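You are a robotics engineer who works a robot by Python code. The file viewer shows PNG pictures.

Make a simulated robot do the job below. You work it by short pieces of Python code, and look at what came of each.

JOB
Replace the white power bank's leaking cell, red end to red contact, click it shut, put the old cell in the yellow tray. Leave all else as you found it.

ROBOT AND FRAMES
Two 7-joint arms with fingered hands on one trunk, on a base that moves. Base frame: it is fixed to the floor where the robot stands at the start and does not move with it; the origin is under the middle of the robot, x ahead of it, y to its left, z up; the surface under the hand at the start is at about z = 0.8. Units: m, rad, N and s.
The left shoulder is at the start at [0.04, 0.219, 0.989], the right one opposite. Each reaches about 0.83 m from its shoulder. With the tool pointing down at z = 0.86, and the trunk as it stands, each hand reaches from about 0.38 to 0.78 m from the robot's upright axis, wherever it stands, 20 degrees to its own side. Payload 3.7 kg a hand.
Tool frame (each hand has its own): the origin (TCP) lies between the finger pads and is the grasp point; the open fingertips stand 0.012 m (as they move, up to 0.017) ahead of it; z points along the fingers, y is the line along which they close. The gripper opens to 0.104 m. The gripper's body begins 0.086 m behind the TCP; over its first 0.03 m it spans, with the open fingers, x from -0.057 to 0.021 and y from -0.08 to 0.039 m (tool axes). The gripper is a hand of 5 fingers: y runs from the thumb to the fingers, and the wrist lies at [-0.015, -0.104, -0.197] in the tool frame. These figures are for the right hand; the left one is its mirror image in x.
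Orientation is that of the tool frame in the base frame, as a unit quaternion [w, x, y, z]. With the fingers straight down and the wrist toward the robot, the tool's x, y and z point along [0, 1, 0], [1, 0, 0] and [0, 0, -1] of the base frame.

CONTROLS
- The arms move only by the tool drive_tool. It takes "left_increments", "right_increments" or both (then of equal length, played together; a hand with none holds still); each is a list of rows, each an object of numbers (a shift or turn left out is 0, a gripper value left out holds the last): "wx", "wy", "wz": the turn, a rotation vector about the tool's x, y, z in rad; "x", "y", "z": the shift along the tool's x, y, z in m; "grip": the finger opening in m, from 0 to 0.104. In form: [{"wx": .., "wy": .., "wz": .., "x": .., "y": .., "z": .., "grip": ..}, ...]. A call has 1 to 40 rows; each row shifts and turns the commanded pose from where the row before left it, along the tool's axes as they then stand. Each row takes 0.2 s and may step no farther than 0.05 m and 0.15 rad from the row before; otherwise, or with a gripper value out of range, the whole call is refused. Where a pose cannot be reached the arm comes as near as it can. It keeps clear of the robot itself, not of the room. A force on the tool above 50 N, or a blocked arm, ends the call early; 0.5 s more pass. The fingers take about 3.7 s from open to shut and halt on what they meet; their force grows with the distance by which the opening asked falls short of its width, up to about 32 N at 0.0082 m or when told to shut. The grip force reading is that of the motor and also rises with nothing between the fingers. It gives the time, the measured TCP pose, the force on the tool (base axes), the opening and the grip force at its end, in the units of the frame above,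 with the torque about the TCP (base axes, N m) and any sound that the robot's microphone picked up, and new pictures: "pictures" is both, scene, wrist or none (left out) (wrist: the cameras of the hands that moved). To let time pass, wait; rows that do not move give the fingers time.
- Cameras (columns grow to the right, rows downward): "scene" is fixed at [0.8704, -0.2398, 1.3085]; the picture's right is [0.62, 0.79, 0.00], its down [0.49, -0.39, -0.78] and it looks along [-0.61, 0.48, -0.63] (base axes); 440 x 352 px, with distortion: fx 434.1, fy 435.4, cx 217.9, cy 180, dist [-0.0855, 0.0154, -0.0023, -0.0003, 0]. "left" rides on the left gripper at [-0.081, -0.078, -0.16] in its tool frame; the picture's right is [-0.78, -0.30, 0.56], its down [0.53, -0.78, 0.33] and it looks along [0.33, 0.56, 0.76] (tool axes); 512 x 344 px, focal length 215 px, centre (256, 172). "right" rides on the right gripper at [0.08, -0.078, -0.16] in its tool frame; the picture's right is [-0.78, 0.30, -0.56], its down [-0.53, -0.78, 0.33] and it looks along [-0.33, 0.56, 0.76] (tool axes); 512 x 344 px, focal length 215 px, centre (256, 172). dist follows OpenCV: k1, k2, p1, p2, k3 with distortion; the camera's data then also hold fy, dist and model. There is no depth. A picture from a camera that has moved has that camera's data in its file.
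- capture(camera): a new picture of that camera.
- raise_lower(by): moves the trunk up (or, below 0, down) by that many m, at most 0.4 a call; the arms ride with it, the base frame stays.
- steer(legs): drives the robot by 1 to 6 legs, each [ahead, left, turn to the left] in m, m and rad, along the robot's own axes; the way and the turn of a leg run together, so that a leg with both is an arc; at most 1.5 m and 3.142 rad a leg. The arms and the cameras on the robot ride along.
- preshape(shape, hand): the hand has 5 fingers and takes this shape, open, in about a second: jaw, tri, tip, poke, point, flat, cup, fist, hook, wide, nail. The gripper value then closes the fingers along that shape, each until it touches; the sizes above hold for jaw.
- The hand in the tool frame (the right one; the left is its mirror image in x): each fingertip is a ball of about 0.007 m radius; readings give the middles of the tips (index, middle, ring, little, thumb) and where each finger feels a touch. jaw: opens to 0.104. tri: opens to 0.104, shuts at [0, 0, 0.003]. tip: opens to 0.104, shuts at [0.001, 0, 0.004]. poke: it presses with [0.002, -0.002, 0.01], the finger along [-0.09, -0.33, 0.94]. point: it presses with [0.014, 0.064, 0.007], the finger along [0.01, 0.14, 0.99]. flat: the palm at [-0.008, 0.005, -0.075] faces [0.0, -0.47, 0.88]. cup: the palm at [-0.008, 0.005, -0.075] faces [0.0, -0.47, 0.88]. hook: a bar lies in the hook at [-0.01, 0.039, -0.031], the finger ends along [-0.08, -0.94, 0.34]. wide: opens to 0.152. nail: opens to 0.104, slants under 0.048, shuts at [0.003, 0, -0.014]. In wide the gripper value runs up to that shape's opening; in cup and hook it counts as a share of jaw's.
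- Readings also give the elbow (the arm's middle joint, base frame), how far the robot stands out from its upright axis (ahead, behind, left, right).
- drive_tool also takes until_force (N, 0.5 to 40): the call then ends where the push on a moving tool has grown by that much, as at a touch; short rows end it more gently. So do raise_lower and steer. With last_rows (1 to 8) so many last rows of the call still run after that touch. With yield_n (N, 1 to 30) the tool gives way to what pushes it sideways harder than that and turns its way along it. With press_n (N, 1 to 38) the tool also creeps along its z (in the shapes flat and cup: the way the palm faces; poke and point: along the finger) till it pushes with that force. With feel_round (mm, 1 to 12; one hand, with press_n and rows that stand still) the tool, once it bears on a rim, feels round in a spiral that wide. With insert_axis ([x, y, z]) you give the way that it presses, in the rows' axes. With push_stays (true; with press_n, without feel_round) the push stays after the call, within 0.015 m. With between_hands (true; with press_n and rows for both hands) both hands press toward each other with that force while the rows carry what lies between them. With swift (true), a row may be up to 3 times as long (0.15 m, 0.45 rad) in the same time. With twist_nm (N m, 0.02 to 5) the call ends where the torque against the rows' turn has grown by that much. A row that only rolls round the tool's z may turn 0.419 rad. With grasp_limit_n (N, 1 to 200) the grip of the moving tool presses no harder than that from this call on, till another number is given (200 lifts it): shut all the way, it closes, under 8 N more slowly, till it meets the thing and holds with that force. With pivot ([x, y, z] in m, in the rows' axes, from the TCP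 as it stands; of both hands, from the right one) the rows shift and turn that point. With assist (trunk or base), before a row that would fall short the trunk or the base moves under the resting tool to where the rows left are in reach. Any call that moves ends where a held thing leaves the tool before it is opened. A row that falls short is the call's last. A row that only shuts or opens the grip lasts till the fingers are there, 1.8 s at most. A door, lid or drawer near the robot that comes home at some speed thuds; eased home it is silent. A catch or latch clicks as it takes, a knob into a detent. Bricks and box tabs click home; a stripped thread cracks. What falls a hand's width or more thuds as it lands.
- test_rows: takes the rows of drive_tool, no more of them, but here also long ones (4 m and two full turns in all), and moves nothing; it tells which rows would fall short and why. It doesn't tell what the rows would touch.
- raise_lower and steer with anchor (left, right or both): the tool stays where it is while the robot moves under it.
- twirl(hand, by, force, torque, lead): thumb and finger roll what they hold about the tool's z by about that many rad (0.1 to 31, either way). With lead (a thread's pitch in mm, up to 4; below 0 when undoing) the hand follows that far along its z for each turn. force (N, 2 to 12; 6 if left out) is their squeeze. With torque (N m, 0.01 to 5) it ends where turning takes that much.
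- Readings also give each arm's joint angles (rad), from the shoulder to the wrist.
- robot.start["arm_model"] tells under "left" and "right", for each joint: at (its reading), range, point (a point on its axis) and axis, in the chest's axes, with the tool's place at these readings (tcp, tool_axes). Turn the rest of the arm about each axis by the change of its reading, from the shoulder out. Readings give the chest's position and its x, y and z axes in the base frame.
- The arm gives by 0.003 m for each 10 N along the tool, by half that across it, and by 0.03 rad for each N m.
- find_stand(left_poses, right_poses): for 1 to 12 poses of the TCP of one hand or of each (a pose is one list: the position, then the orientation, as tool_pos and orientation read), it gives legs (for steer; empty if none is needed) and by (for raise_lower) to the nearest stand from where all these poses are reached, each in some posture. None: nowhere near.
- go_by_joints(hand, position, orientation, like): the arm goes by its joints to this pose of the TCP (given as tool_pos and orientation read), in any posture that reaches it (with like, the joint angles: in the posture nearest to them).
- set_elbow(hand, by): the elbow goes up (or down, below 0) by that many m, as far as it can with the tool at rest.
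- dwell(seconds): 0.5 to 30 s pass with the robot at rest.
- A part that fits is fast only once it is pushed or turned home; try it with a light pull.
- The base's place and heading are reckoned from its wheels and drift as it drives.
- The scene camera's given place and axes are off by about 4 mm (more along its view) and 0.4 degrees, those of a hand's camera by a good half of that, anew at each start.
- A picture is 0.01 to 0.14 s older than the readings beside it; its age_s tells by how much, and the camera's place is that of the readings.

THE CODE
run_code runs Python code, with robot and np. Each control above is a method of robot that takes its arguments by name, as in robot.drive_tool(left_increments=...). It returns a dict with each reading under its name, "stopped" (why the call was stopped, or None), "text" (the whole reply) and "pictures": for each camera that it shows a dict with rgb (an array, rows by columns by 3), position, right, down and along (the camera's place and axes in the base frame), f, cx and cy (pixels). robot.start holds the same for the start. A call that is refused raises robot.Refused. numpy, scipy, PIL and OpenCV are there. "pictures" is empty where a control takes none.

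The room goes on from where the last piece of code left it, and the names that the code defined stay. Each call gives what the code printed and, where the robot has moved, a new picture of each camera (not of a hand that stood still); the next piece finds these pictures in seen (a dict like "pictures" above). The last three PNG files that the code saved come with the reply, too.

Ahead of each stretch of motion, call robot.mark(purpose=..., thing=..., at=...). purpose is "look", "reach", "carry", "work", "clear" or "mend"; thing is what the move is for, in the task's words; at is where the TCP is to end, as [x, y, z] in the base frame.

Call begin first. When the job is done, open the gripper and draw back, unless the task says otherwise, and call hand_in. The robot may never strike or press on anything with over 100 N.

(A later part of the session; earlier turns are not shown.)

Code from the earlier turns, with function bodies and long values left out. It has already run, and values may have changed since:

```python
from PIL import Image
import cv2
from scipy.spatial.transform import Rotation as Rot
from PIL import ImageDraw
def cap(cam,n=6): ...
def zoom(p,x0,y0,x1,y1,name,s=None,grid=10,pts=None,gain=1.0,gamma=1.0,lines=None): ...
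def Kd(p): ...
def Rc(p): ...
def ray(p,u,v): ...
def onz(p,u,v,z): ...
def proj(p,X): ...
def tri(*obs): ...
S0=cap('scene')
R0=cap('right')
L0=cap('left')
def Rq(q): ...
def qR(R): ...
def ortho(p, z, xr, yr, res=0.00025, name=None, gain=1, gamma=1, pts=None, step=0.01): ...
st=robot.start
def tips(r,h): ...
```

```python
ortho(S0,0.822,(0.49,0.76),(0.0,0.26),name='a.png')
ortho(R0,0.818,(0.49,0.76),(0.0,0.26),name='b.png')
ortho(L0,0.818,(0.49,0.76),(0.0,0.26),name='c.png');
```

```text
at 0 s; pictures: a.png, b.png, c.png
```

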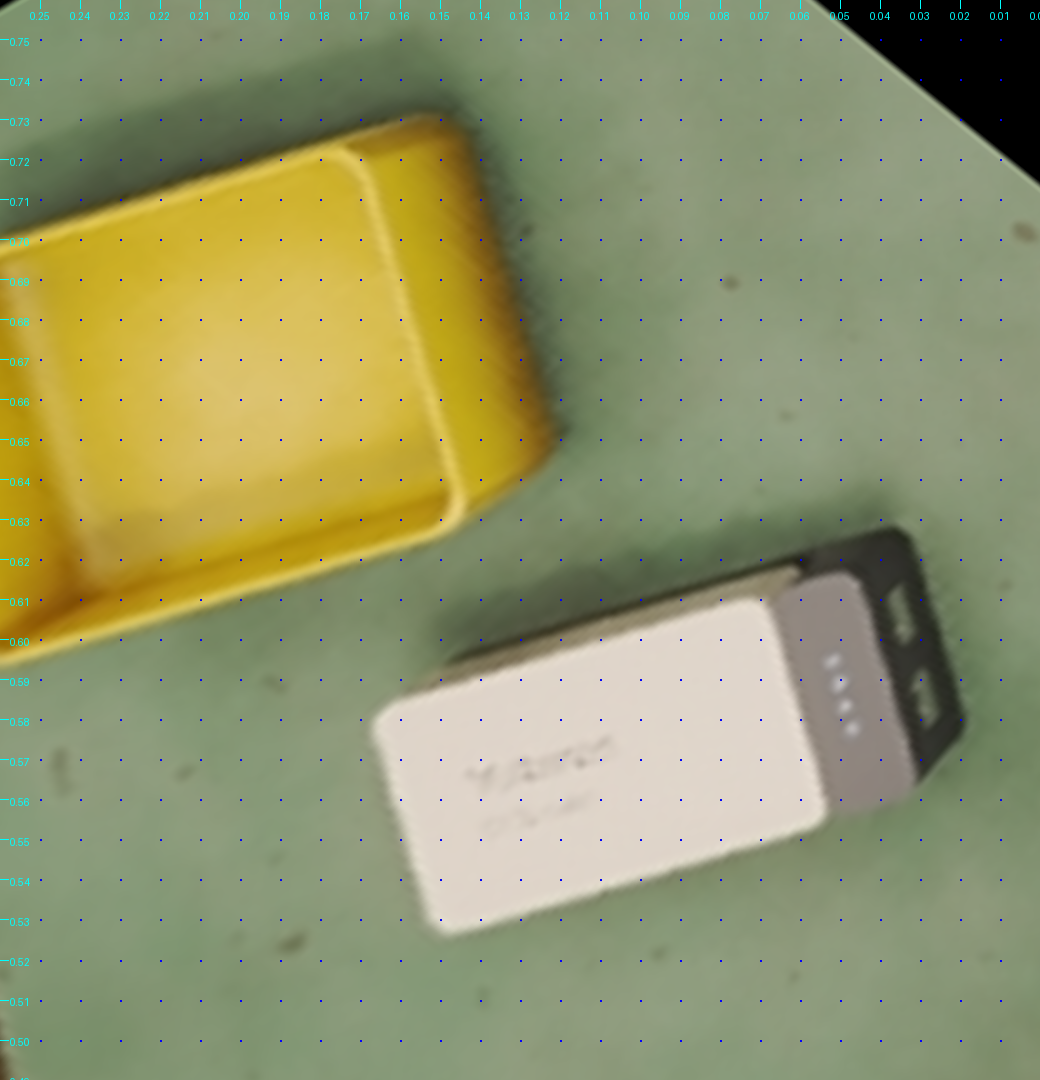

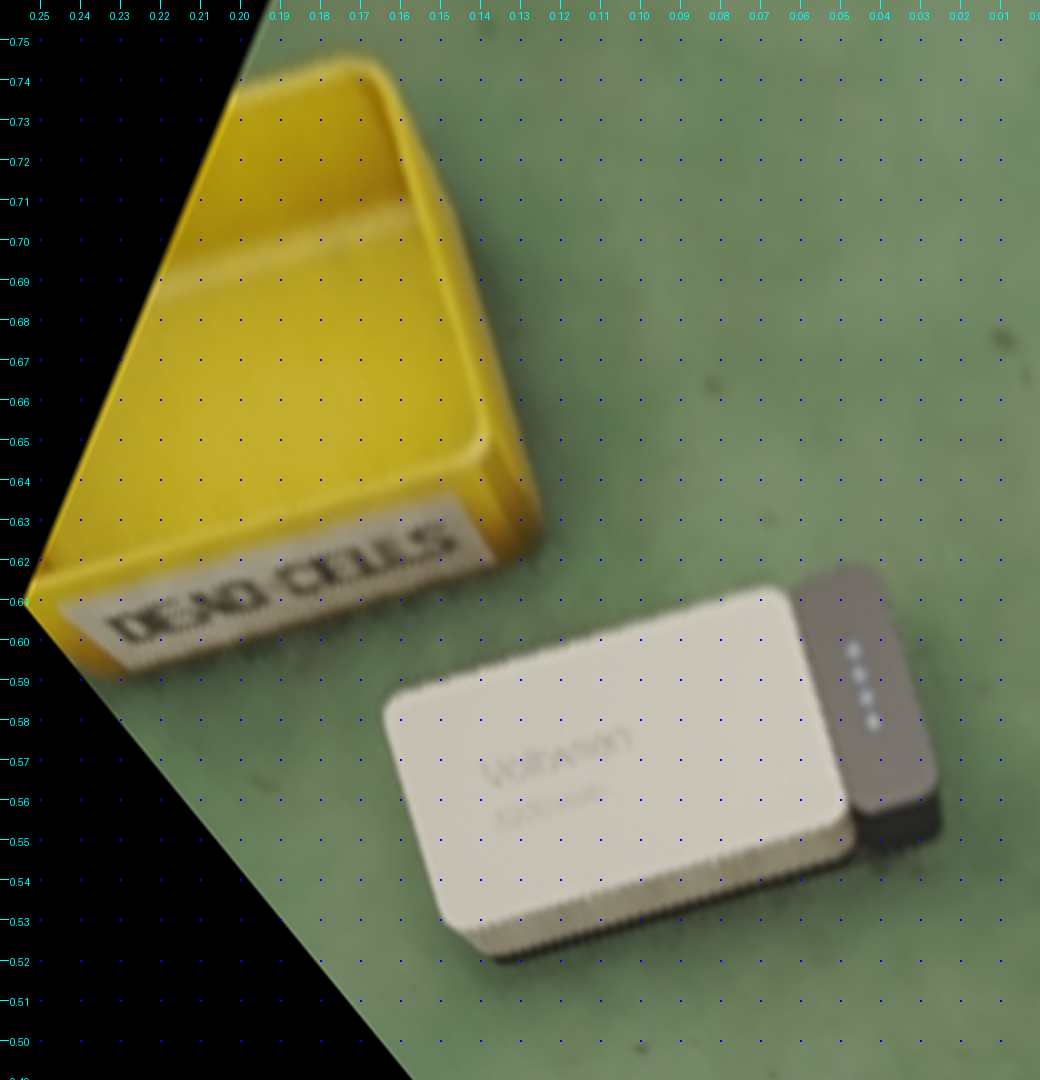

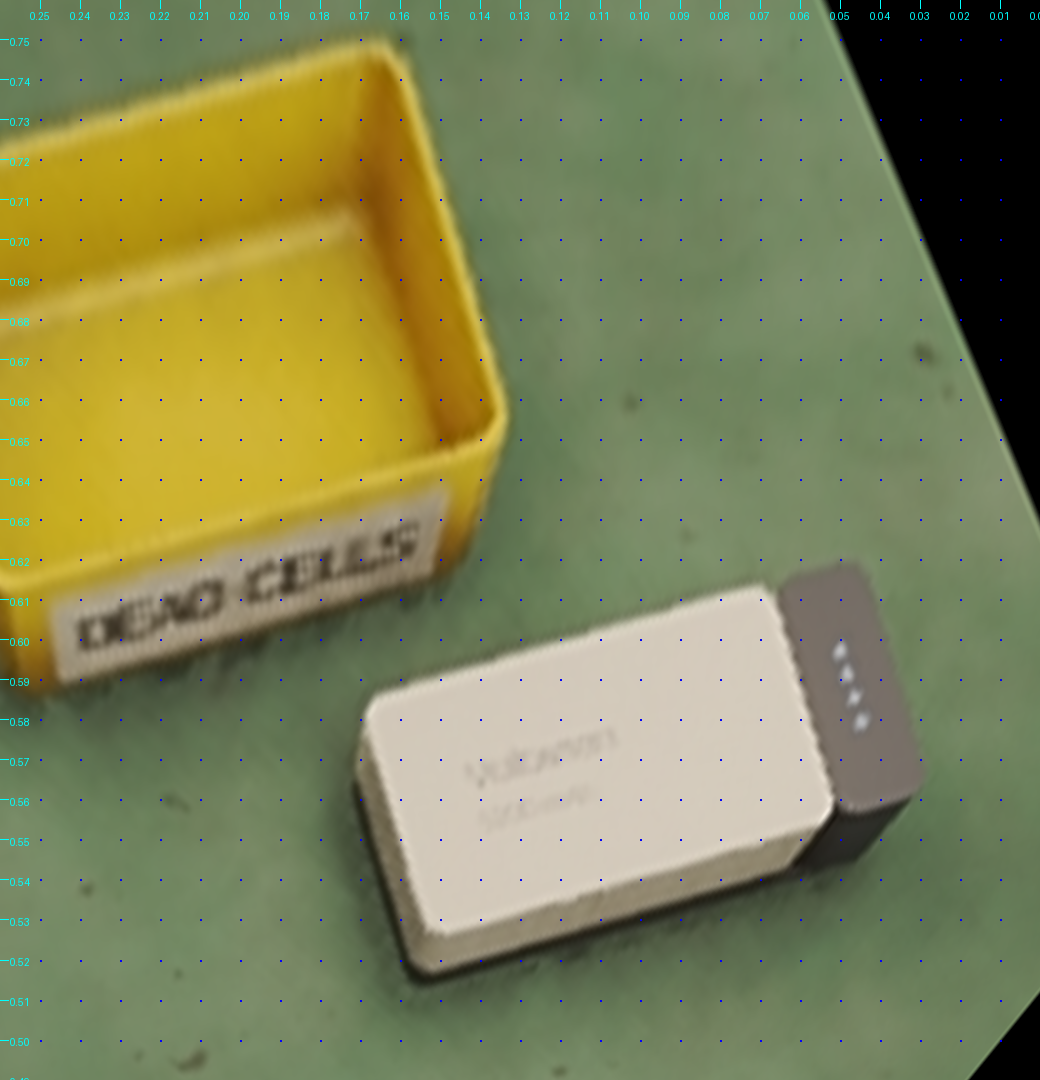

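```python
from scipy import ndimage as ndi
def specks(p,thr=3.0):
    a=p.get('f32',p['rgb'].astype(float))
    g=a[...,1]
    sm=cv2.medianBlur(p['rgb'],9).astype(float)
    green=(sm[...,1]>sm[...,0]+6)&(sm[...,1]>sm[...,2]+14)&(sm[...,1]>75)&(sm[...,1]<sm[...,0]+50)
    green=ndi.binary_erosion(green,iterations=5)
    d=ndi.gaussian_filter(g,3)-ndi.gaussian_filter(g,0.9)
    m=(d==ndi.maximum_filter(d,7))&(d>thr)&green
    out=[]
    for v,u in zip(*np.nonzero(m)):
        if min(u,v)<4 or u>g.shape[1]-5 or v>g.shape[0]-5: continue
        w=np.clip(d[v-3:v+4,u-3:u+4]-0.4*d[v,u],0,None)
        yy,xx=np.mgrid[-3:4,-3:4]
        out.append((u+(w*xx).sum()/w.sum(),v+(w*yy).sum()/w.sum(),d[v,u]))
    return np.array(out)
for n,p in (('S',S0),('R',R0),('L',L0)):
    s=specks(p,2.5); print(n,len(s))
    for u,v,d in sorted(s.tolist(),key=lambda t:-t[2])[:24]: print('  %.1f %.1f %.1f'%(u,v,d),onz(p,u,v,0.795))
ortho(R0,0.815,(0.50,0.75),(-0.22,0.03),name='a.png')
zoom(S0,110,205,180,260,'b.png',pts=proj(S0,tips(st,'right')),gamma=0.7)
zoom(S0,265,70,355,135,'c.png',pts=proj(S0,tips(st,'left')),gamma=0.7)
```

```text
S 32
  288.5 342.8 18.4 [0.6926 0.0174 0.795 ]
  290.2 204.7 14.2 [0.505  0.2105 0.795 ]
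  214.2 314.2 13.6 [ 0.598  -0.0314  0.795 ]
  321.0 304.7 12.1 [0.6793 0.095  0.795 ]
  403.2 326.8 12.0 [0.7748 0.1549 0.795 ]
  333.4 204.1 9.3 [0.5517 0.272  0.795 ]
  411.6 302.6 9.2 [0.7597 0.1981 0.795 ]
  279.8 340.4 7.1 [0.6829 0.0111 0.795 ]
  321.3 224.9 6.4 [0.5732 0.2154 0.795 ]
  129.5 311.0 5.7 [ 0.522  -0.1208  0.795 ]
  247.9 228.3 5.6 [0.5024 0.1137 0.795 ]
  414.8 254.8 5.5 [0.7117 0.2811 0.795 ]
  320.3 211.6 5.4 [0.5503 0.2388 0.795 ]
  260.2 179.0 5.3 [0.4191 0.2178 0.795 ]
  295.7 294.1 5.2 [0.6443 0.0803 0.795 ]
  184.7 311.0 4.9 [ 0.5688 -0.0604  0.795 ]
  244.8 294.6 4.7 [0.5994 0.0228 0.795 ]
  402.3 283.0 4.4 [0.7309 0.2175 0.795 ]
  394.3 301.0 4.3 [0.742  0.1811 0.795 ]
  408.0 271.1 4.2 [0.7234 0.2439 0.795 ]
  406.6 274.8 4.1 [0.7262 0.2361 0.795 ]
  264.1 212.9 4.1 [0.4917 0.1602 0.795 ]
  229.0 235.8 4.0 [0.496  0.0784 0.795 ]
  301.2 210.5 3.3 [0.5274 0.2148 0.795 ]
R 42
  301.1 206.9 19.1 [ 0.6232 -0.2552  0.795 ]
  288.0 201.4 12.6 [ 0.6162 -0.22    0.795 ]
  206.4 102.8 12.5 [0.6967 0.0098 0.795 ]
  67.5 146.2 11.6 [0.5052 0.1076 0.795 ]
  206.9 156.1 10.8 [ 0.6008 -0.0391  0.795 ]
  13.0 128.8 10.3 [0.4937 0.1545 0.795 ]
  194.0 16.6 8.7 [0.8736 0.1284 0.795 ]
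  163.4 77.2 8.2 [0.6844 0.0882 0.795 ]
  23.8 56.0 6.8 [0.5767 0.2097 0.795 ]
  161.1 26.7 6.1 [0.7811 0.1491 0.795 ]
  94.3 166.8 6.0 [0.4984 0.0719 0.795 ]
  254.8 86.5 5.8 [ 0.8276 -0.0542  0.795 ]
  234.7 223.1 5.1 [ 0.5237 -0.1296  0.795 ]
  482.7 271.7 5.0 [ 0.8835 -1.3146  0.795 ]
  160.0 95.3 4.2 [0.6486 0.0733 0.795 ]
  15.4 146.2 3.9 [0.4788 0.1402 0.795 ]
  239.2 102.9 3.9 [ 0.7521 -0.0419  0.795 ]
  178.0 135.9 3.9 [0.6027 0.0155 0.795 ]
  260.6 128.6 3.8 [ 0.7311 -0.1069  0.795 ]
  137.3 184.8 3.5 [0.504  0.0206 0.795 ]
  169.6 168.4 3.2 [ 0.5476 -0.0014  0.795 ]
  197.8 134.3 3.1 [ 0.6271 -0.008   0.795 ]
  48.0 138.6 3.1 [0.5023 0.1264 0.795 ]
  263.0 68.7 2.9 [ 0.903  -0.0511  0.795 ]
L 45
  198.4 211.7 32.3 [0.5721 0.5045 0.795 ]
  215.0 219.2 28.1 [0.5347 0.4654 0.795 ]
  341.7 156.7 19.8 [0.5065 0.2109 0.795 ]
  372.8 212.3 19.2 [0.4176 0.2185 0.795 ]
  293.2 156.8 15.9 [0.5543 0.2741 0.795 ]
  390.0 5.6 15.8 [0.6976 0.0139 0.795 ]
  269.1 139.3 13.3 [0.6181 0.2989 0.795 ]
  411.1 116.4 12.3 [0.5038 0.1123 0.795 ]
  310.9 145.8 9.8 [0.5529 0.2401 0.795 ]
  350.2 44.0 8.8 [0.685 0.093 0.795]
  381.5 143.5 8.0 [0.4921 0.1597 0.795 ]
  444.7 101.7 7.5 [0.497 0.076 0.795]
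  316.8 127.5 7.3 [0.5766 0.2165 0.795 ]
  299.1 188.0 6.7 [0.4989 0.2891 0.795 ]
  289.4 19.8 5.9 [0.8761 0.1332 0.795 ]
  331.1 147.2 5.8 [0.5299 0.2155 0.795 ]
  398.0 4.5 5.6 [0.6877 0.0073 0.795 ]
  347.5 180.5 4.8 [0.4703 0.2226 0.795 ]
  331.7 161.9 4.7 [0.5079 0.2266 0.795 ]
  371.4 47.9 4.6 [0.6462 0.0781 0.795 ]
  488.2 70.2 3.9 [0.5028 0.024  0.795 ]
  222.6 94.2 3.9 [0.8341 0.3582 0.795 ]
  399.6 145.1 3.6 [0.4771 0.1452 0.795 ]
  27.8 311.1 3.5 [0.6397 1.402  0.795 ]
at 0 s; pictures: a.png, b.png, c.png
```

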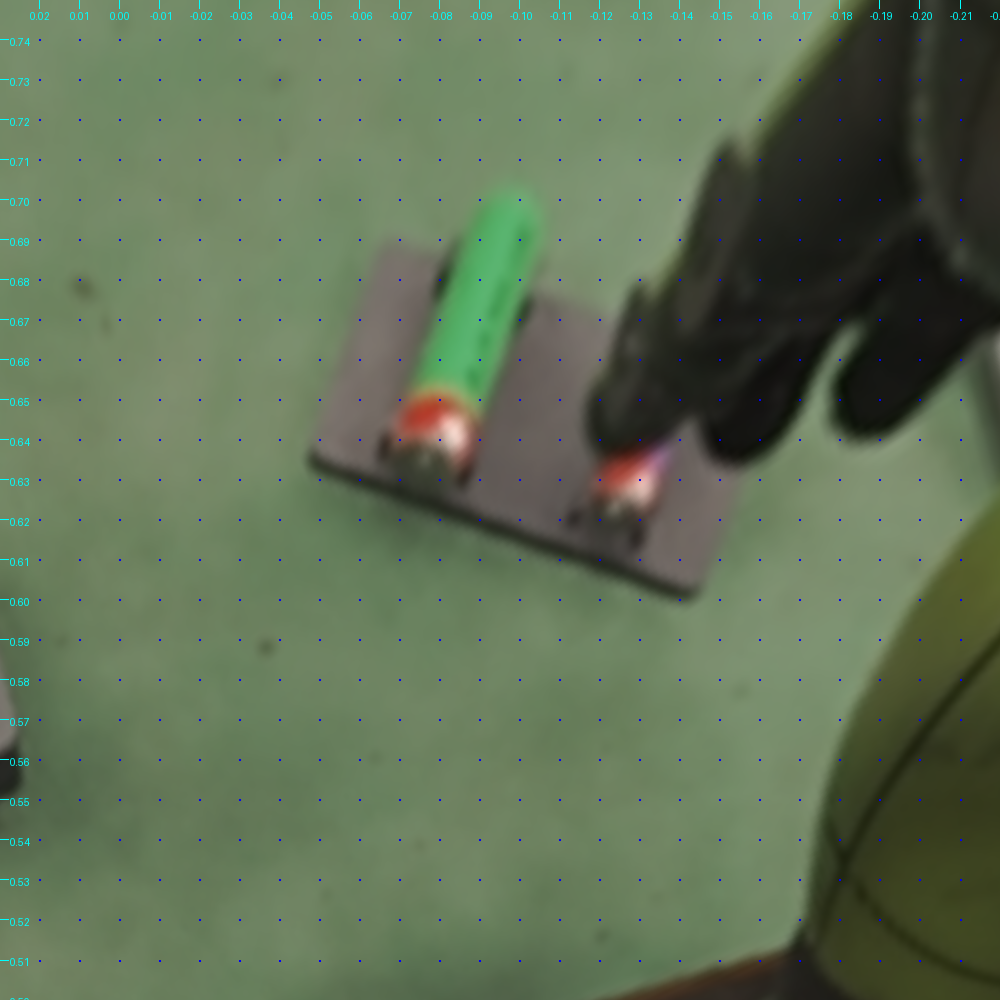

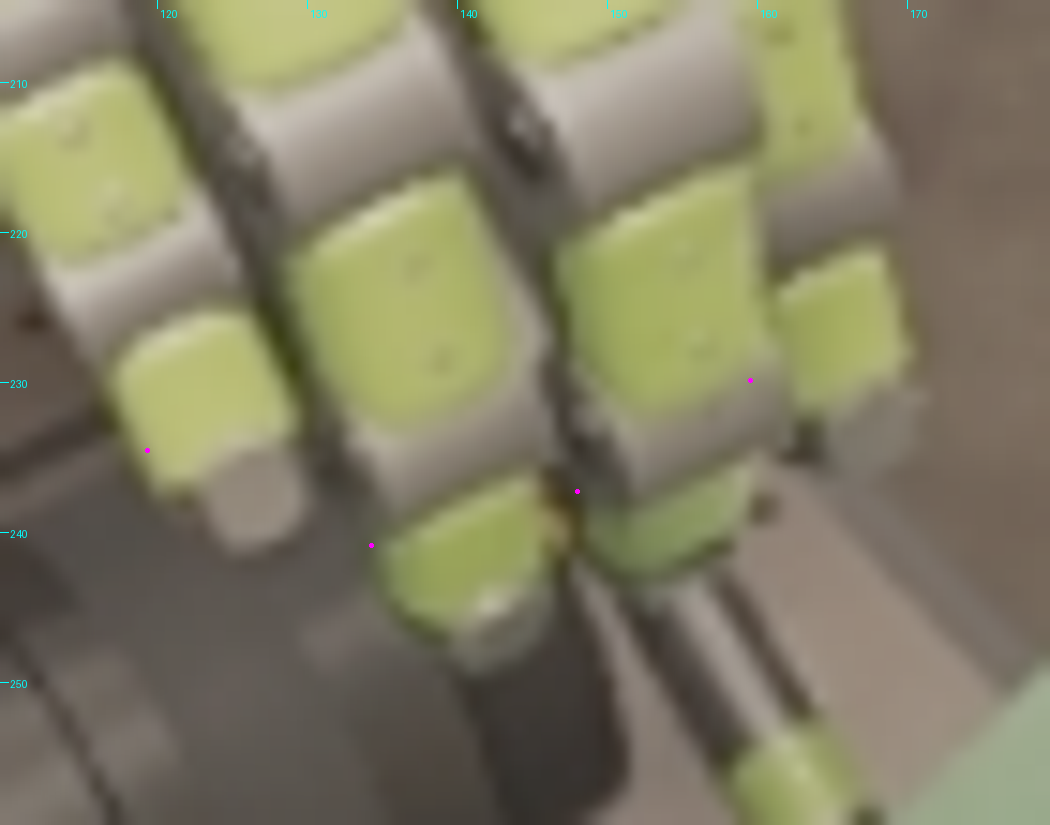

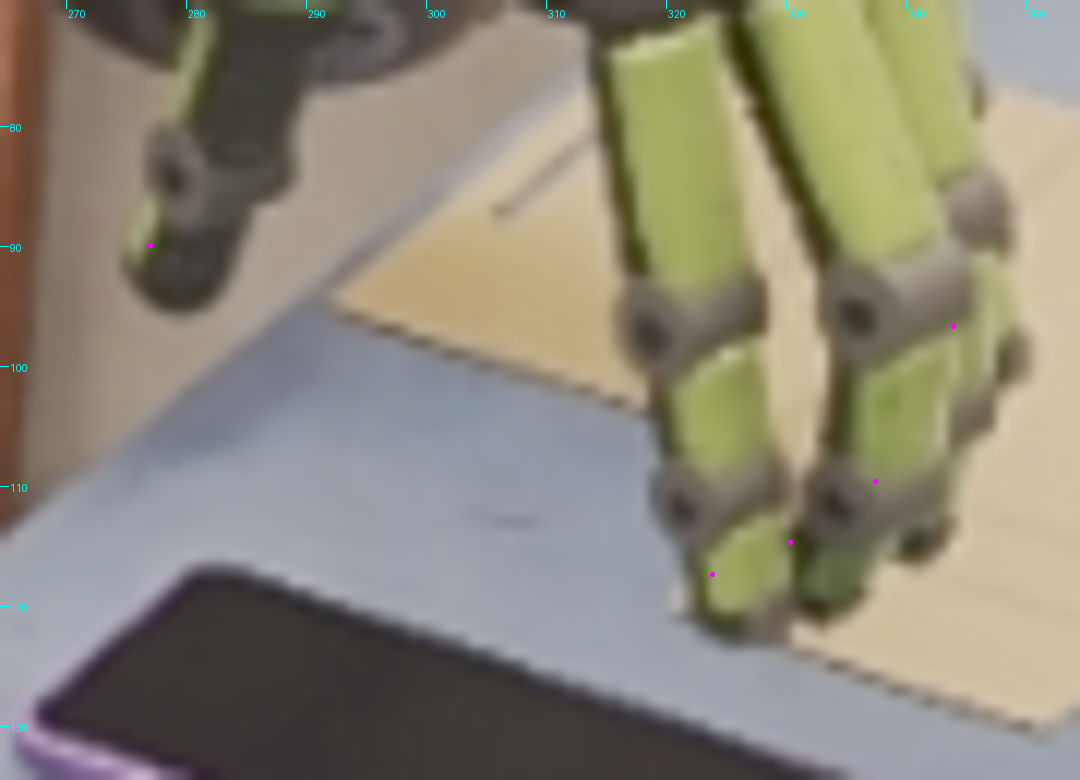

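```python
from scipy.optimize import least_squares
CAL={'scene':np.zeros(6),'left':np.zeros(6),'right':np.zeros(6)}
ZT=0.793
def fix(p,c=None,e=None):
    c=CAL[p['cam']] if c is None else c
    if e is None: e=p.get('e',np.zeros(6))
    c=c+e
    raw=p.get('raw',None) or {k:np.array(p[k],float) for k in('position','right','down','along')}
    R=Rc(raw); U,_,Vt=np.linalg.svd(R); R=U@Vt
    R2=Rot.from_rotvec(c[3:]).as_matrix()@R
    q=dict(p); q['raw']=raw; q['position']=raw['position']+R.T@c[:3]; q['right'],q['down'],q['along']=R2
    return q
S0['cam']='scene';R0['cam']='right';L0['cam']='left'
VIEWS=[S0,R0,L0]
tl,tr=tips(st,'left'),tips(st,'right')
KNOWN=[(0,tl[4],279.4,91.5,1),(0,tl[0],326.3,118.7,1),(0,tl[1],333,117,1),(0,tl[2],340.3,112,1),
(0,tr[3],123.3,234,1.5),(0,tr[2],140,241.5,1.5),(0,tr[1],153.5,237.5,1.5),(0,tr[0],164.5,230.3,1.5),
(2,tl[0],245.8,161.3,1),(2,tl[1],234,170,1),(2,tl[2],220,176,1),(2,tl[4],282.5,285,2),
(1,tr[0],263.3,159.2,1),(1,tr[1],274.5,168,1),(1,tr[2],288.3,174.5,1),(1,tr[4],225,280.5,2)]
def bundle(tol=0.009,verbose=True):
    global ZT
    obs=[]
    for i,p in enumerate(VIEWS):
        if 'sp' not in p: p['sp']=specks(p,3.0)
        q=fix(p)
        for u,v,d in p['sp']:
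            X=onz(q,u,v,ZT)
            if 0.40<X[0]<0.9 and -0.2<X[1]<0.31: obs.append((i,u,v,X[:2],d))
    obs.sort(key=lambda o:-o[4])
    cl=[]
    for o in obs:
        best=None;bd=tol
        for c in cl:
            dd=np.linalg.norm(np.mean([k[3] for k in c],0)-o[3])
            if dd<bd and all(k[0]!=o[0] for k in c): best,bd=c,dd
        if best is None: cl.append([o])
        else: best.append(o)
    cl=[c for c in cl if len(c)>1]
    names=['scene','left','right']; nv=len(VIEWS)
    x0=np.r_[np.concatenate([CAL[n] for n in names]),ZT,np.zeros(6*nv),np.concatenate([np.mean([k[3] for k in c],0) for c in cl])]
    byv={i:[(j,k[1],k[2]) for j,c in enumerate(cl) for k in c if k[0]==i] for i in range(nv)}
    def f(x,ret=False):
        r=[];cs={n:x[6*i:6*i+6] for i,n in enumerate(names)}; z=x[18]; E=x[19:19+6*nv].reshape(-1,6); XY=x[19+6*nv:].reshape(-1,2)
        qs=[fix(p,cs[p['cam']],E[i]) for i,p in enumerate(VIEWS)]
        per=[]
        for i,q in enumerate(qs):
            if not byv[i]: per.append((0,0)); continue
            a=np.array(byv[i]); X=np.c_[XY[a[:,0].astype(int)],np.full(len(a),z)]
            e=(proj(q,X)-a[:,1:]).ravel(); per.append((len(a),round(float(np.median(abs(e))),2))); e=e/0.25
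            r.append(np.sign(e)*np.sqrt(4*np.log1p(e**2/4)))
        kn=[(proj(qs[i],X)[0]-[u,v]) for i,X,u,v,s in KNOWN]
        r+= [k/K[4] for k,K in zip(kn,KNOWN)]
        for n in names:
            sg=np.r_[[.004,.004,.006],[.007]*3] if n=='scene' else np.r_[[.0025,.0025,.0035],[.005]*3]
            r.append(cs[n]/sg)
        for i,p in enumerate(VIEWS):
            r.append(E[i]/(np.r_[[.0003]*3,[.0015]*3] if p['cam']!='scene' else 1e-5))
        if ret: return per,np.round(kn,1)
        return np.concatenate(r)
    s=least_squares(f,x0,x_scale=0.001,max_nfev=40)
    for i,n in enumerate(names): CAL[n]=s.x[6*i:6*i+6]
    ZT=s.x[18]
    for i,p in enumerate(VIEWS): p['e']=s.x[19+6*i:25+6*i]
    if verbose:
        C=np.linalg.inv(s.jac.T@s.jac)
        print(CAL,'ZT',ZT,'+-',np.sqrt(C[18,18]),len(cl)); per,kn=f(s.x,True); print(per); print(kn.tolist())
bundle(); bundle(0.004)
s0,r0,l0=fix(S0),fix(R0),fix(L0)
print(tri((s0,258.8,270.5),(r0,161.3,118),(l0,409.7,36.2)))
print(tri((s0,248.4,264.8),(r0,157.6,128.5),(l0,423,38.9)))
```

```text
{'scene': array([-0.0036,  0.0004, -0.0058, -0.0032,  0.0018,  0.0024]), 'left': array([ 0.0035, -0.0016,  0.0011,  0.    , -0.0052,  0.0046]), 'right': array([ 0.001 , -0.0009, -0.0033,  0.0009,  0.0056,  0.0052])} ZT 0.7989819009902925 +- 0.0008984645847102855 16
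[(11, 0.08), (10, 0.05), (16, 0.06)]
[[0.1, 0.5], [-0.3, 0.6], [-0.5, -0.4], [-0.8, -0.4], [1.0, 0.6], [-1.1, -0.5], [-1.1, 0.0], [-0.7, -0.1], [-0.1, 0.1], [-0.0, 0.4], [-0.2, 0.6], [-0.6, -1.4], [-0.3, 0.3], [0.4, -0.8], [0.5, 0.6], [1.1, -3.0]]
{'scene': array([-0.0032, -0.0015, -0.0076, -0.0002,  0.0024,  0.0025]), 'left': array([ 0.0036, -0.0018,  0.0011,  0.0009, -0.0048,  0.0046]), 'right': array([ 0.001 , -0.0008, -0.0028,  0.0004,  0.006 ,  0.0055])} ZT 0.7984595591598381 +- 0.0008009006911630523 21
[(18, 0.07), (14, 0.08), (17, 0.05)]
[[0.1, 0.3], [-0.4, 0.6], [-0.6, -0.4], [-0.9, -0.4], [1.4, 0.8], [-0.8, -0.4], [-0.8, 0.1], [-0.5, 0.0], [-0.2, 0.1], [-0.0, 0.4], [-0.2, 0.6], [-0.7, -1.3], [-0.3, 0.3], [0.5, -0.7], [0.6, 0.6], [1.0, -2.6]]
(array([0.5929, 0.0487, 0.8229]), [array([0.2, 0. ]), array([-0.2,  0.2]), array([ 0.2, -0.3])])
(array([0.5755, 0.0437, 0.8228]), [array([0., 0.]), array([-0.1, -0.1]), array([ 0.1, -0.1])])
at 0 s; pictures: none, as the robot has not moved
```

```python
def rrect(cx,cy,z,th,L,W,r,n=14):
    # th: heading of width axis w; u = w turned by +90
    w=np.array([np.cos(th),np.sin(th)]);u=np.array([-w[1],w[0]])
    pts=[]
    cs=[(1,1),(-1,1),(-1,-1),(1,-1)]
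    for k,(a,b) in enumerate(cs):
        c=np.array([a*(W/2-r),b*(L/2-r)])
        for t in np.linspace(0,np.pi/2,5): pts.append(c+r*np.array([np.cos(t+k*np.pi/2),np.sin(t+k*np.pi/2)]))
        a2,b2=cs[(k+1)%4]; c2=np.array([a2*(W/2-r),b2*(L/2-r)]); o=r*np.array([np.cos((k+1)*np.pi/2),np.sin((k+1)*np.pi/2)])
        for t in np.linspace(0,1,n+2)[1:-1]: pts.append(c+o+(c2-c)*t)
    pts=np.array(pts); xy=np.array([cx,cy])+pts[:,:1]*w+pts[:,1:]*u
    return np.c_[xy,np.full(len(xy),z)]
def edgepts(p,uv,ch=2,rng=2.5):
    a=p.get('f32',p['rgb'].astype(float))[...,ch]
    t=np.roll(uv,-1,0)-np.roll(uv,1,0); t/=np.linalg.norm(t,axis=1)[:,None]; n=np.c_[t[:,1],-t[:,0]]
    n*=np.sign(((uv-uv.mean(0))*n).sum(1))[:,None]
    ss=np.arange(-rng,rng+.01,0.1); out=[]
    for q,m in zip(uv,n):
        P=q+ss[:,None]*m
        g=ndi.map_coordinates(a,[P[:,1]-.5*m[1],P[:,0]-.5*m[0]],order=3)-ndi.map_coordinates(a,[P[:,1]+.5*m[1],P[:,0]+.5*m[0]],order=3)
        out.append(P[np.argmax(g)])
    return np.array(out),n
def fitlid(ps,x):
    for it in range(3):
        E=[edgepts(p,proj(p,rrect(*x))) for p in ps]
        f=lambda x:np.concatenate([((proj(p,rrect(*x))-e)*n).sum(1) for p,(e,n) in zip(ps,E)])
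        s=least_squares(f,x,loss='soft_l1',f_scale=0.3,x_scale=0.001); x=s.x
    return x,np.median(abs(s.fun))
LID,res=fitlid([s0,r0,l0],np.array([0.567,0.106,0.824,0.28,0.102,0.06,0.005])); print(LID,res,np.degrees(LID[3]))
def ring(x,z): 
    y=np.array(x);y[2]=z;P=rrect(*y);return np.r_[P,P[:1]]
for p,b,n in ((s0,(220,200,330,310),'a.png'),(r0,(35,55,185,165),'b.png'),(l0,(330,20,455,130),'c.png')):
    zoom(p,*b,n,lines=[proj(p,ring(LID,z)) for z in (LID[2],LID[2]-0.016)],gamma=0.7)
```

```text
[0.5659 0.1078 0.8224 0.2905 0.1049 0.061  0.0067] 0.10572266040161771 16.643166992192487
at 0 s; pictures: a.png, b.png, c.png
```

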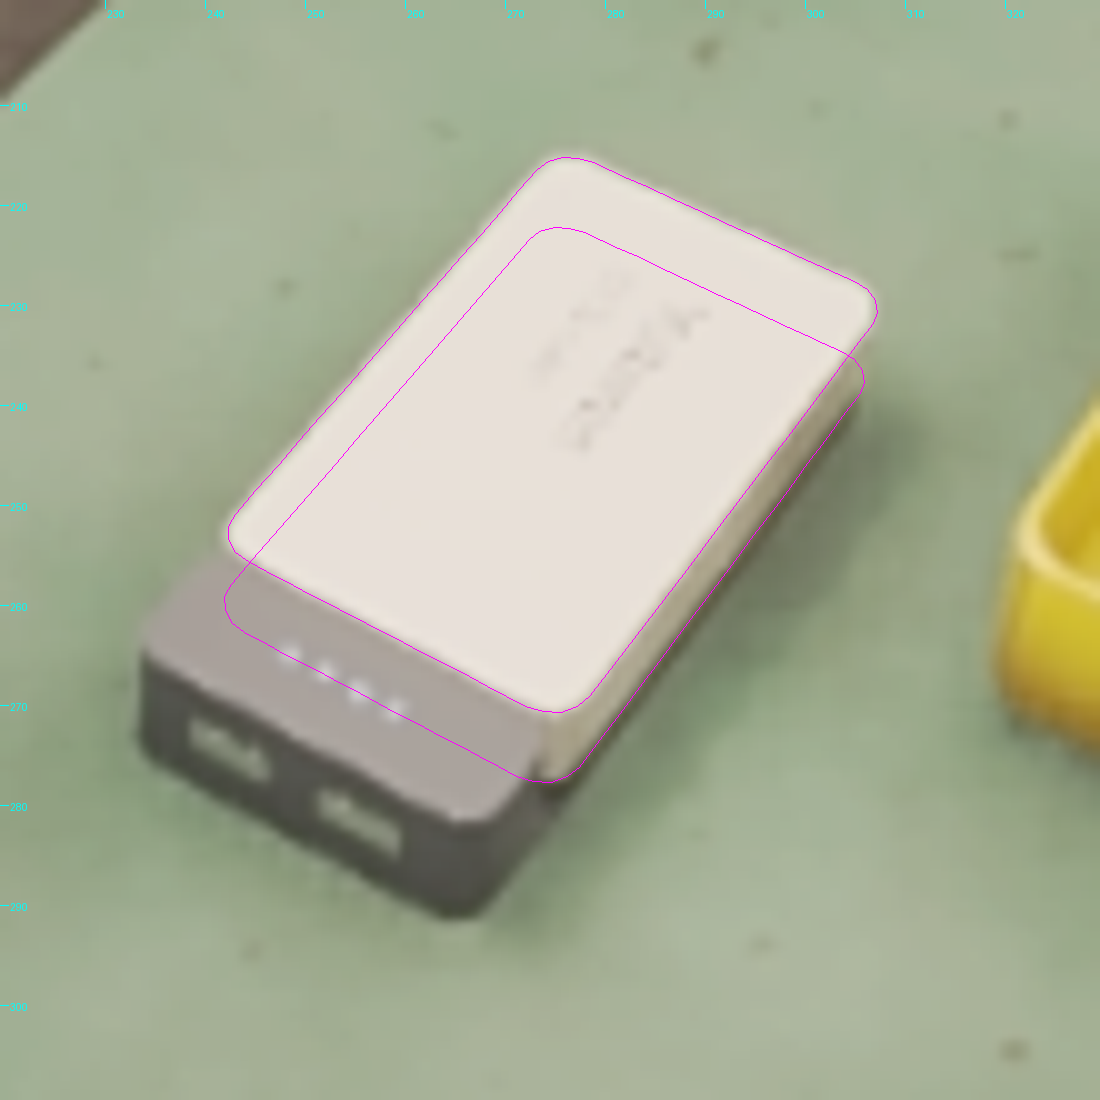

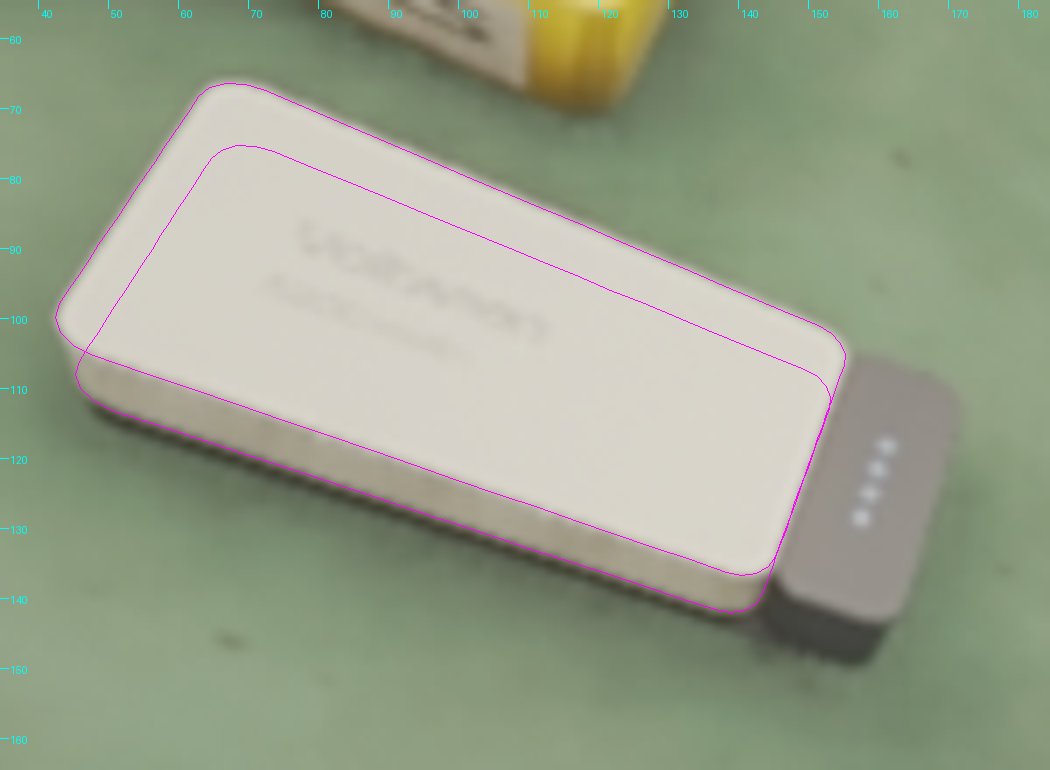

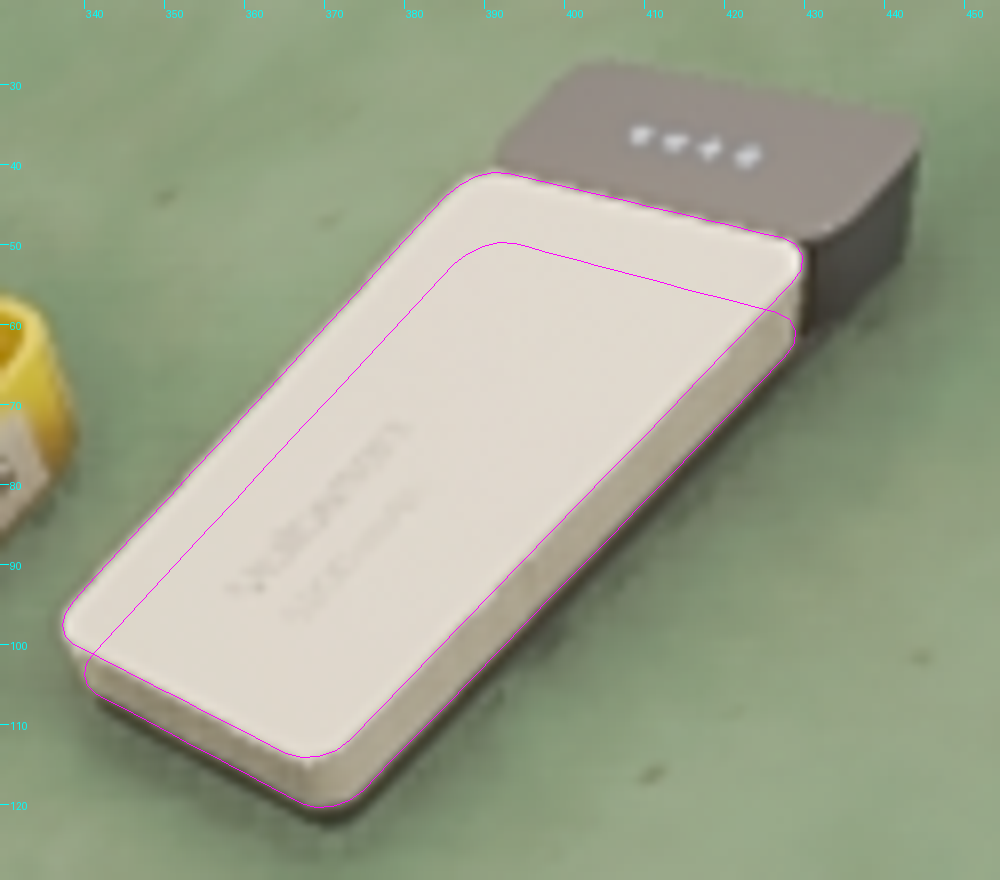

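```python
from scipy.spatial.transform import Slerp
from scipy.interpolate import PchipInterpolator
def Rdown(deg):
    t=np.radians(deg); y=np.array([np.cos(t),np.sin(t),0]); z=np.array([0,0,-1.]); return np.c_[np.cross(y,z),y,z]
def rot(ax,deg): return Rot.from_rotvec(np.array(ax,float)/np.linalg.norm(ax)*np.radians(deg)).as_matrix()
cur=dict(st)
def pose(h): return np.array(cur[h+'_tool_pos'],float),Rq(cur[h+'_orientation'])
def path(h,wps,n,start=None,ease=True):
    # wps: (fraction of the way, pos, R, grip or None); smooth through all
    p0,R0_=start or pose(h)
    ts=[0]+[w[0] for w in wps]; Ps=np.array([p0]+[w[1] for w in wps],float); Rs=Rot.from_matrix([R0_]+[w[2] for w in wps])
    s=np.arange(1,n+1)/n
    if ease: s=0.5*s+0.5*(1-np.cos(np.pi*s))/2
    s=np.clip(s,0,1)
    P=PchipInterpolator(ts,Ps)(s); RR=Slerp(ts,Rs)(s).as_matrix()
    rows=[];pp,Rp=p0,R0_
    for si,p,R in zip(s,P,RR):
        d=Rp.T@(p-pp); w=Rot.from_matrix(Rp.T@R).as_rotvec()
        row=dict(x=d[0],y=d[1],z=d[2],wx=w[0],wy=w[1],wz=w[2]); row={k:float(v) for k,v in row.items()}
        g=next(w_[3] for w_ in wps if w_[0]>=si-1e-9)
        if g is not None: row['grip']=float(g)
        rows.append(row); pp,Rp=p,R
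    return rows
def mx(rows): return round(max(np.linalg.norm([r.get(k,0) for k in 'xyz']) for r in rows),4),round(max(np.linalg.norm([r.get(k,0) for k in('wx','wy','wz')]) for r in rows),3)
def upd(r,show=('left','right'),full=False):
    cur.update({k:v for k,v in r.items() if k not in('pictures',)})
    if full: print(r['text']); return r
    skip=('chest','stands','robot x','_elbow')
    for l in r['text'].split('\n'):
        if any(s in l.split(':')[0] for s in skip): continue
        if any(l.startswith(h+'_') for h in('left','right') if h not in show): continue
        print(l)
    return r
TH=np.degrees(LID[3]); W=np.array([np.cos(LID[3]),np.sin(LID[3]),0]); U=np.array([-W[1],W[0],0]); Z=np.array([0,0,1.]); C0=np.array([LID[0],LID[1],0])
def B(w,u,z): return C0+w*W+u*U+z*Z
def toB(X): X=np.array(X)-C0; return np.array([X@W,X@U,X@Z]).T
print('LEDs',toB([0.5929,0.0487,0.8229]),toB([0.5755,0.0437,0.8228]))
for a,b in (((323,255),(334,59)),((384.5,283),(298,46)),((411,231),(252,100.5)),((354,208.5),(281,124))):
    X,e=tri((s0,*a),(l0,*b)); print('tray',X,toB(X),e)
RL=rot(W,-8)@Rdown(TH); print(RL[:,2]@U)
PL=B(0,-0.018,0.8205)
RR_=Rdown(92)@rot([1,0,0],3)   # finger a few degrees off plumb, hand leaning away from the lid
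fd=RR_@np.array([0.01,0.14,0.99]); print('finger',fd)
TIP=np.array([0.014,0.064,0.007]); PR=B(0,-0.0625,0.8228)-RR_@TIP
lr=path('left',[(1,PL+0.05*Z,RL,0.08)],14); rr=path('right',[(1,PR+0.03*Z,RR_,None)],14)
print(mx(lr),mx(rr))
lr2=lr+path('left',[(1,PL,RL,0.08)],4,start=(PL+0.05*Z,RL)); rr2=rr+path('right',[(1,PR,RR_,None)],4,start=(PR+0.03*Z,RR_))
print(robot.test_rows(left_increments=lr2,right_increments=rr2)['text'])
print('cams',PL+RL@[-0.081,-0.078,-0.16],PR+RR_@[0.08,-0.078,-0.16])
```

```text
LEDs [ 0.0089 -0.0644  0.8229] [-0.0092 -0.0642  0.8228]
tray [0.6362 0.1347 0.8341] [0.075  0.0056 0.8341] [array([ 0., -0.]), array([ 0., -0.])]
tray [0.7237 0.1612 0.8337] [0.1665 0.0059 0.8337] [array([-1.2,  0.5]), array([-1. , -0.1])]
tray [0.6894 0.282  0.8316] [0.1682 0.1315 0.8316] [array([-0.5,  0.3]), array([-0.5, -0.1])]
tray [0.598  0.2554 0.829 ] [0.073  0.1322 0.829 ] [array([-0.4,  0.2]), array([-0.4, -0. ])]
-0.1391731009600654
finger [-0.0131  0.0876 -0.996 ]
(np.float64(0.0235), np.float64(0.029)) (np.float64(0.014), np.float64(0.147))
right hand would fall short: row 8, 9, 10, 11, 12, 13, 14 (row 8: joint 7 at its end (1 is at the shoulder); short by 0.007 m and 0.07 rad; another posture of the arm reaches the last pose; with assist the robot looks for a place from which the rows are in reach)
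left fingertips at the last pose, as now bent (base frame): [[0.629, 0.1, 0.819], [0.625, 0.116, 0.816], [0.621, 0.133, 0.818], [0.613, 0.149, 0.834], [0.515, 0.072, 0.819]]
right fingertips at the last pose, as now bent (base frame): [[0.591, 0.042, 0.829], [0.608, 0.043, 0.828], [0.625, 0.044, 0.832], [0.64, 0.044, 0.851], [0.601, -0.075, 0.836]]
cams [0.5129 0.0127 0.9902] [ 0.5225 -0.0873  0.997 ]
at 0 s; pictures: scene
```

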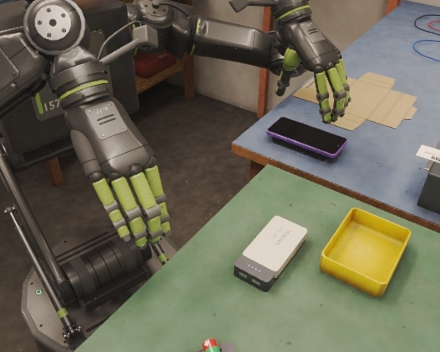

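```python
AM=st['arm_model']
def fk(h,q,dz=0,full=False):
    m=AM[h]; R=np.eye(3); t=np.zeros(3); pts=[]; ax=[]
    for i in range(7):
        a=np.array(m['axis'][i]); a=a/np.linalg.norm(a); p=np.array(m['point'][i])
        pts.append(R@p+t); ax.append(R@a)
        Ri=cv2.Rodrigues(a*(q[i]-m['at'][i]))[0]
        t=t+R@(p-Ri@p); R=R@Ri
    C=np.array(cur['chest axes']).T; c=np.array(cur['chest position'])+np.array([0,0,dz] if np.isscalar(dz) else dz)
    P=C@(R@np.array(m['tcp'])+t)+c; RT=C@R@np.array(m['tool_axes']).T
    if full: return P,RT,np.array(pts)@C.T+c,np.array(ax)@C.T
    return P,RT
def ik(h,P,R,q0,dz=0,marg=0.03,it=80):
    lo,hi=np.array(AM[h]['range']).T; q=np.clip(np.array(q0,float),lo+marg,hi-marg)
    for k in range(it):
        p,RT,pts,ax=fk(h,q,dz,True)
        e=np.r_[P-p,0.3*cv2.Rodrigues(R@RT.T)[0].ravel()]
        if np.linalg.norm(e)<2e-4: break
        J=np.r_[np.cross(ax,p-pts).T,0.3*ax.T]
        for _ in range(2):
            dq=J.T@np.linalg.solve(J@J.T+1e-4*np.eye(6),e)
            blk=((q<=lo+marg+1e-6)&(dq<0))|((q>=hi-marg-1e-6)&(dq>0)); J[:,blk]=0
        dq*=min(1,0.3/max(abs(dq).max(),1e-9)); q=np.clip(q+dq,lo+marg,hi-marg)
    return q,np.linalg.norm(e)
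print(fk('right',cur['right_joint angles']),pose('right')[0])
qr=np.array(cur['right_joint angles']); qrf=qr.copy(); qrf[4]+=np.pi; qrf[5]*=-1; qrf[6]+=np.pi
ql=np.array(cur['left_joint angles'])
def sweep(h,P,q0,dz):
    q,e=ik(h,P,Rdown(0),q0,dz); out=[]
    for sg in(-1,1):
        qq=q.copy(); last=None
        for t in range(0,260,10):
            qq,e=ik(h,P,Rdown(sg*t),qq,dz)
            if e>1e-3: break
            last=sg*t
        out.append(last)
    return out
for nm,P in(('bank',B(0,0,0.82)),('spare',np.array([0.66,-0.088,0.82])),('tray',B(0.12,0.068,0.82))):
    for dz in(0,0.08,0.16,0.24):
        print(nm,dz,'R now',sweep('right',P,qr,dz),'R flip',sweep('right',P,qrf,dz),'L',sweep('left',P,ql,dz))
```

```text
(array([ 0.4838, -0.0772,  0.9461]), array([[ 0.0011,  1.    ,  0.0007],
       [ 1.    , -0.0011,  0.0005],
       [ 0.0005,  0.0007, -1.    ]])) [ 0.4859 -0.0768  0.9442]
bank 0 R now [-40, 50] R flip [-40, 100] L [-130, 120]
bank 0.08 R now [-40, 50] R flip [-40, 100] L [-130, 120]
bank 0.16 R now [-30, 50] R flip [-30, 90] L [-120, 110]
bank 0.24 R now [-20, 50] R flip [-20, 80] L [-100, 100]
spare 0 R now [-60, 30] R flip [-60, 70] L [-50, 10]
spare 0.08 R now [-60, 30] R flip [-60, 70] L [-50, 10]
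spare 0.16 R now [-60, 30] R flip [-60, 60] L [-40, 0]
spare 0.24 R now [-40, 20] R flip [-40, 50] L [None, None]
tray 0 R now [None, None] R flip [None, None] L [-70, 80]
tray 0.08 R now [None, None] R flip [None, None] L [-70, 80]
tray 0.16 R now [None, None] R flip [None, None] L [-60, 70]
tray 0.24 R now [None, None] R flip [None, None] L [-50, 60]
at 0 s; pictures: none, as the robot has not moved
```

```python
def handpts(h,P,R,shape):
    s=1 if h=='right' else -1
    L=[((0.08,-0.078,-0.16),0.024),((0.05,-0.085,-0.17),0.01),((-0.015,-0.104,-0.197),0.05),((-0.015,-0.07,-0.152),0.043),((-0.015,-0.04,-0.115),0.036),((-0.003,-0.015,-0.09),0.028),((-0.03,-0.015,-0.09),0.028),((0.01,0.018,-0.072),0.014),((-0.015,0.018,-0.072),0.014),((-0.043,0.012,-0.078),0.014),((0.008,-0.035,-0.07),0.018)]
    if shape=='point': L+=[((0.014,0.063,0),0.008),((0.014,0.058,-0.02),0.009),((0.012,0.045,-0.045),0.01),((0,-0.02,-0.035),0.015)]
    else: L+=[((0.006,0.04,0),0.008),((0.01,0.045,-0.035),0.01),((0,-0.04,0),0.009),((0.004,-0.045,-0.035),0.012)]
    return np.array([P+R@(np.array(p)*[s,1,1]) for p,r in L]),np.array([r for p,r in L])
def clr(a,b):
    D=np.linalg.norm(a[0][:,None]-b[0][None],axis=2)-a[1][:,None]-b[1][None]; return round(D.min(),3),tuple(int(i) for i in np.unravel_index(D.argmin(),D.shape))
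for th in(30,40,50,60):
    for lean in(8,15,22):
        R=rot(W,lean)@Rdown(th)@rot([1,0,0],5); P=B(0,-0.0635,0.8228+0.007)-R@(TIP-0.007*np.array([0.01,0.14,0.99]))
        q,e=ik('right',P,R,qr)
        print(th,lean,np.round(q,2),round(e,4),clr(handpts('right',P,R,'point'),handpts('left',PL,RL,'jaw')),R@[0.01,0.14,0.99])
print(ik('left',PL,RL,ql))
```

```text
30 8 [ 1.38  0.39 -1.17  1.56 -1.98  1.33 -2.52] 0.0 (np.float64(0.007), (3, 0)) [ 0.0013  0.1682 -0.9857]
30 15 [ 1.32  0.43 -1.12  1.57 -1.92  1.25 -2.55] 0.0 (np.float64(0.014), (0, 0)) [-0.0327  0.2821 -0.9587]
30 22 [ 1.26  0.46 -1.07  1.57 -1.86  1.17 -2.57] 0.0001 (np.float64(0.017), (0, 0)) [-0.0656  0.3921 -0.9175]
40 8 [ 1.37  0.4  -1.15  1.5  -1.87  1.27 -2.78] 0.0001 (np.float64(0.017), (0, 0)) [-0.0054  0.1747 -0.9845]
40 15 [ 1.31  0.44 -1.11  1.5  -1.81  1.2  -2.81] 0.0 (np.float64(0.021), (0, 0)) [-0.0394  0.2884 -0.9566]
40 22 [ 1.25  0.47 -1.06  1.49 -1.74  1.12 -2.86] 0.0 (np.float64(0.03), (0, 0)) [-0.0722  0.3981 -0.9144]
50 8 [ 1.49  0.47 -1.33  1.44 -1.66  1.11 -2.97] 0.0229 (np.float64(0.022), (0, 0)) [-0.0132  0.18   -0.9835]
50 15 [ 1.35  0.51 -1.18  1.46 -1.69  1.1  -2.97] 0.0395 (np.float64(0.031), (0, 0)) [-0.0471  0.2935 -0.9547]
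50 22 [ 1.22  0.53 -1.04  1.48 -1.7   1.08 -2.97] 0.0556 (np.float64(0.041), (11, 11)) [-0.0798  0.4029 -0.9116]
60 8 [ 1.58  0.59 -1.48  1.5  -1.62  1.   -2.97] 0.0987 (np.float64(0.03), (0, 0)) [-0.0217  0.1838 -0.9826]
60 15 [ 1.42  0.64 -1.3   1.52 -1.65  0.98 -2.97] 0.1175 (np.float64(0.041), (11, 11)) [-0.0557  0.2972 -0.9531]
60 22 [ 1.48  0.71 -1.48  1.53 -1.49  0.78 -2.97] 0.129 (np.float64(0.041), (11, 11)) [-0.0883  0.4064 -0.9093]
(array([ 1.1123,  0.3434, -0.847 ,  1.6826,  0.5227, -1.78  ,  1.1521]), np.float64(3.117941064286274e-05))
at 0 s; pictures: none, as the robot has not moved
```

```python
RH=rot(W,14)@Rdown(38)@rot([1,0,0],6)
TIPC=np.array([0.014,0.063,0.0])
PH=B(0,-0.064,0.8228+0.007)-RH@TIPC
lr=path('left',[(0.7,PL+0.055*Z+np.array([-0.012,0.018,0]),RL,0.078),(1,PL+0.028*Z,RL,0.078)],10)
rr=path('right',[(0.7,PH+0.05*Z+np.array([-0.008,-0.012,0]),RH,None),(1,PH+0.015*Z,RH,None)],10)
print(mx(lr),mx(rr))
t=robot.test_rows(left_increments=lr+path('left',[(1,PL,RL,0.078)],2,start=(PL+0.028*Z,RL)),right_increments=rr+path('right',[(1,PH,RH,None)],2,start=(PH+0.015*Z,RH)))['text']; print(t)
```

```text
(np.float64(0.0444), np.float64(0.058)) (np.float64(0.0182), np.float64(0.129))
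every row is in reach
left fingertips at the last pose, as now bent (base frame): [[0.629, 0.1, 0.819], [0.625, 0.116, 0.816], [0.621, 0.133, 0.818], [0.613, 0.149, 0.834], [0.515, 0.072, 0.819]]
right fingertips at the last pose, as now bent (base frame): [[0.584, 0.037, 0.827], [0.595, 0.025, 0.822], [0.605, 0.011, 0.822], [0.616, -0.005, 0.837], [0.496, -0.041, 0.828]]
at 0 s; pictures: scene
```

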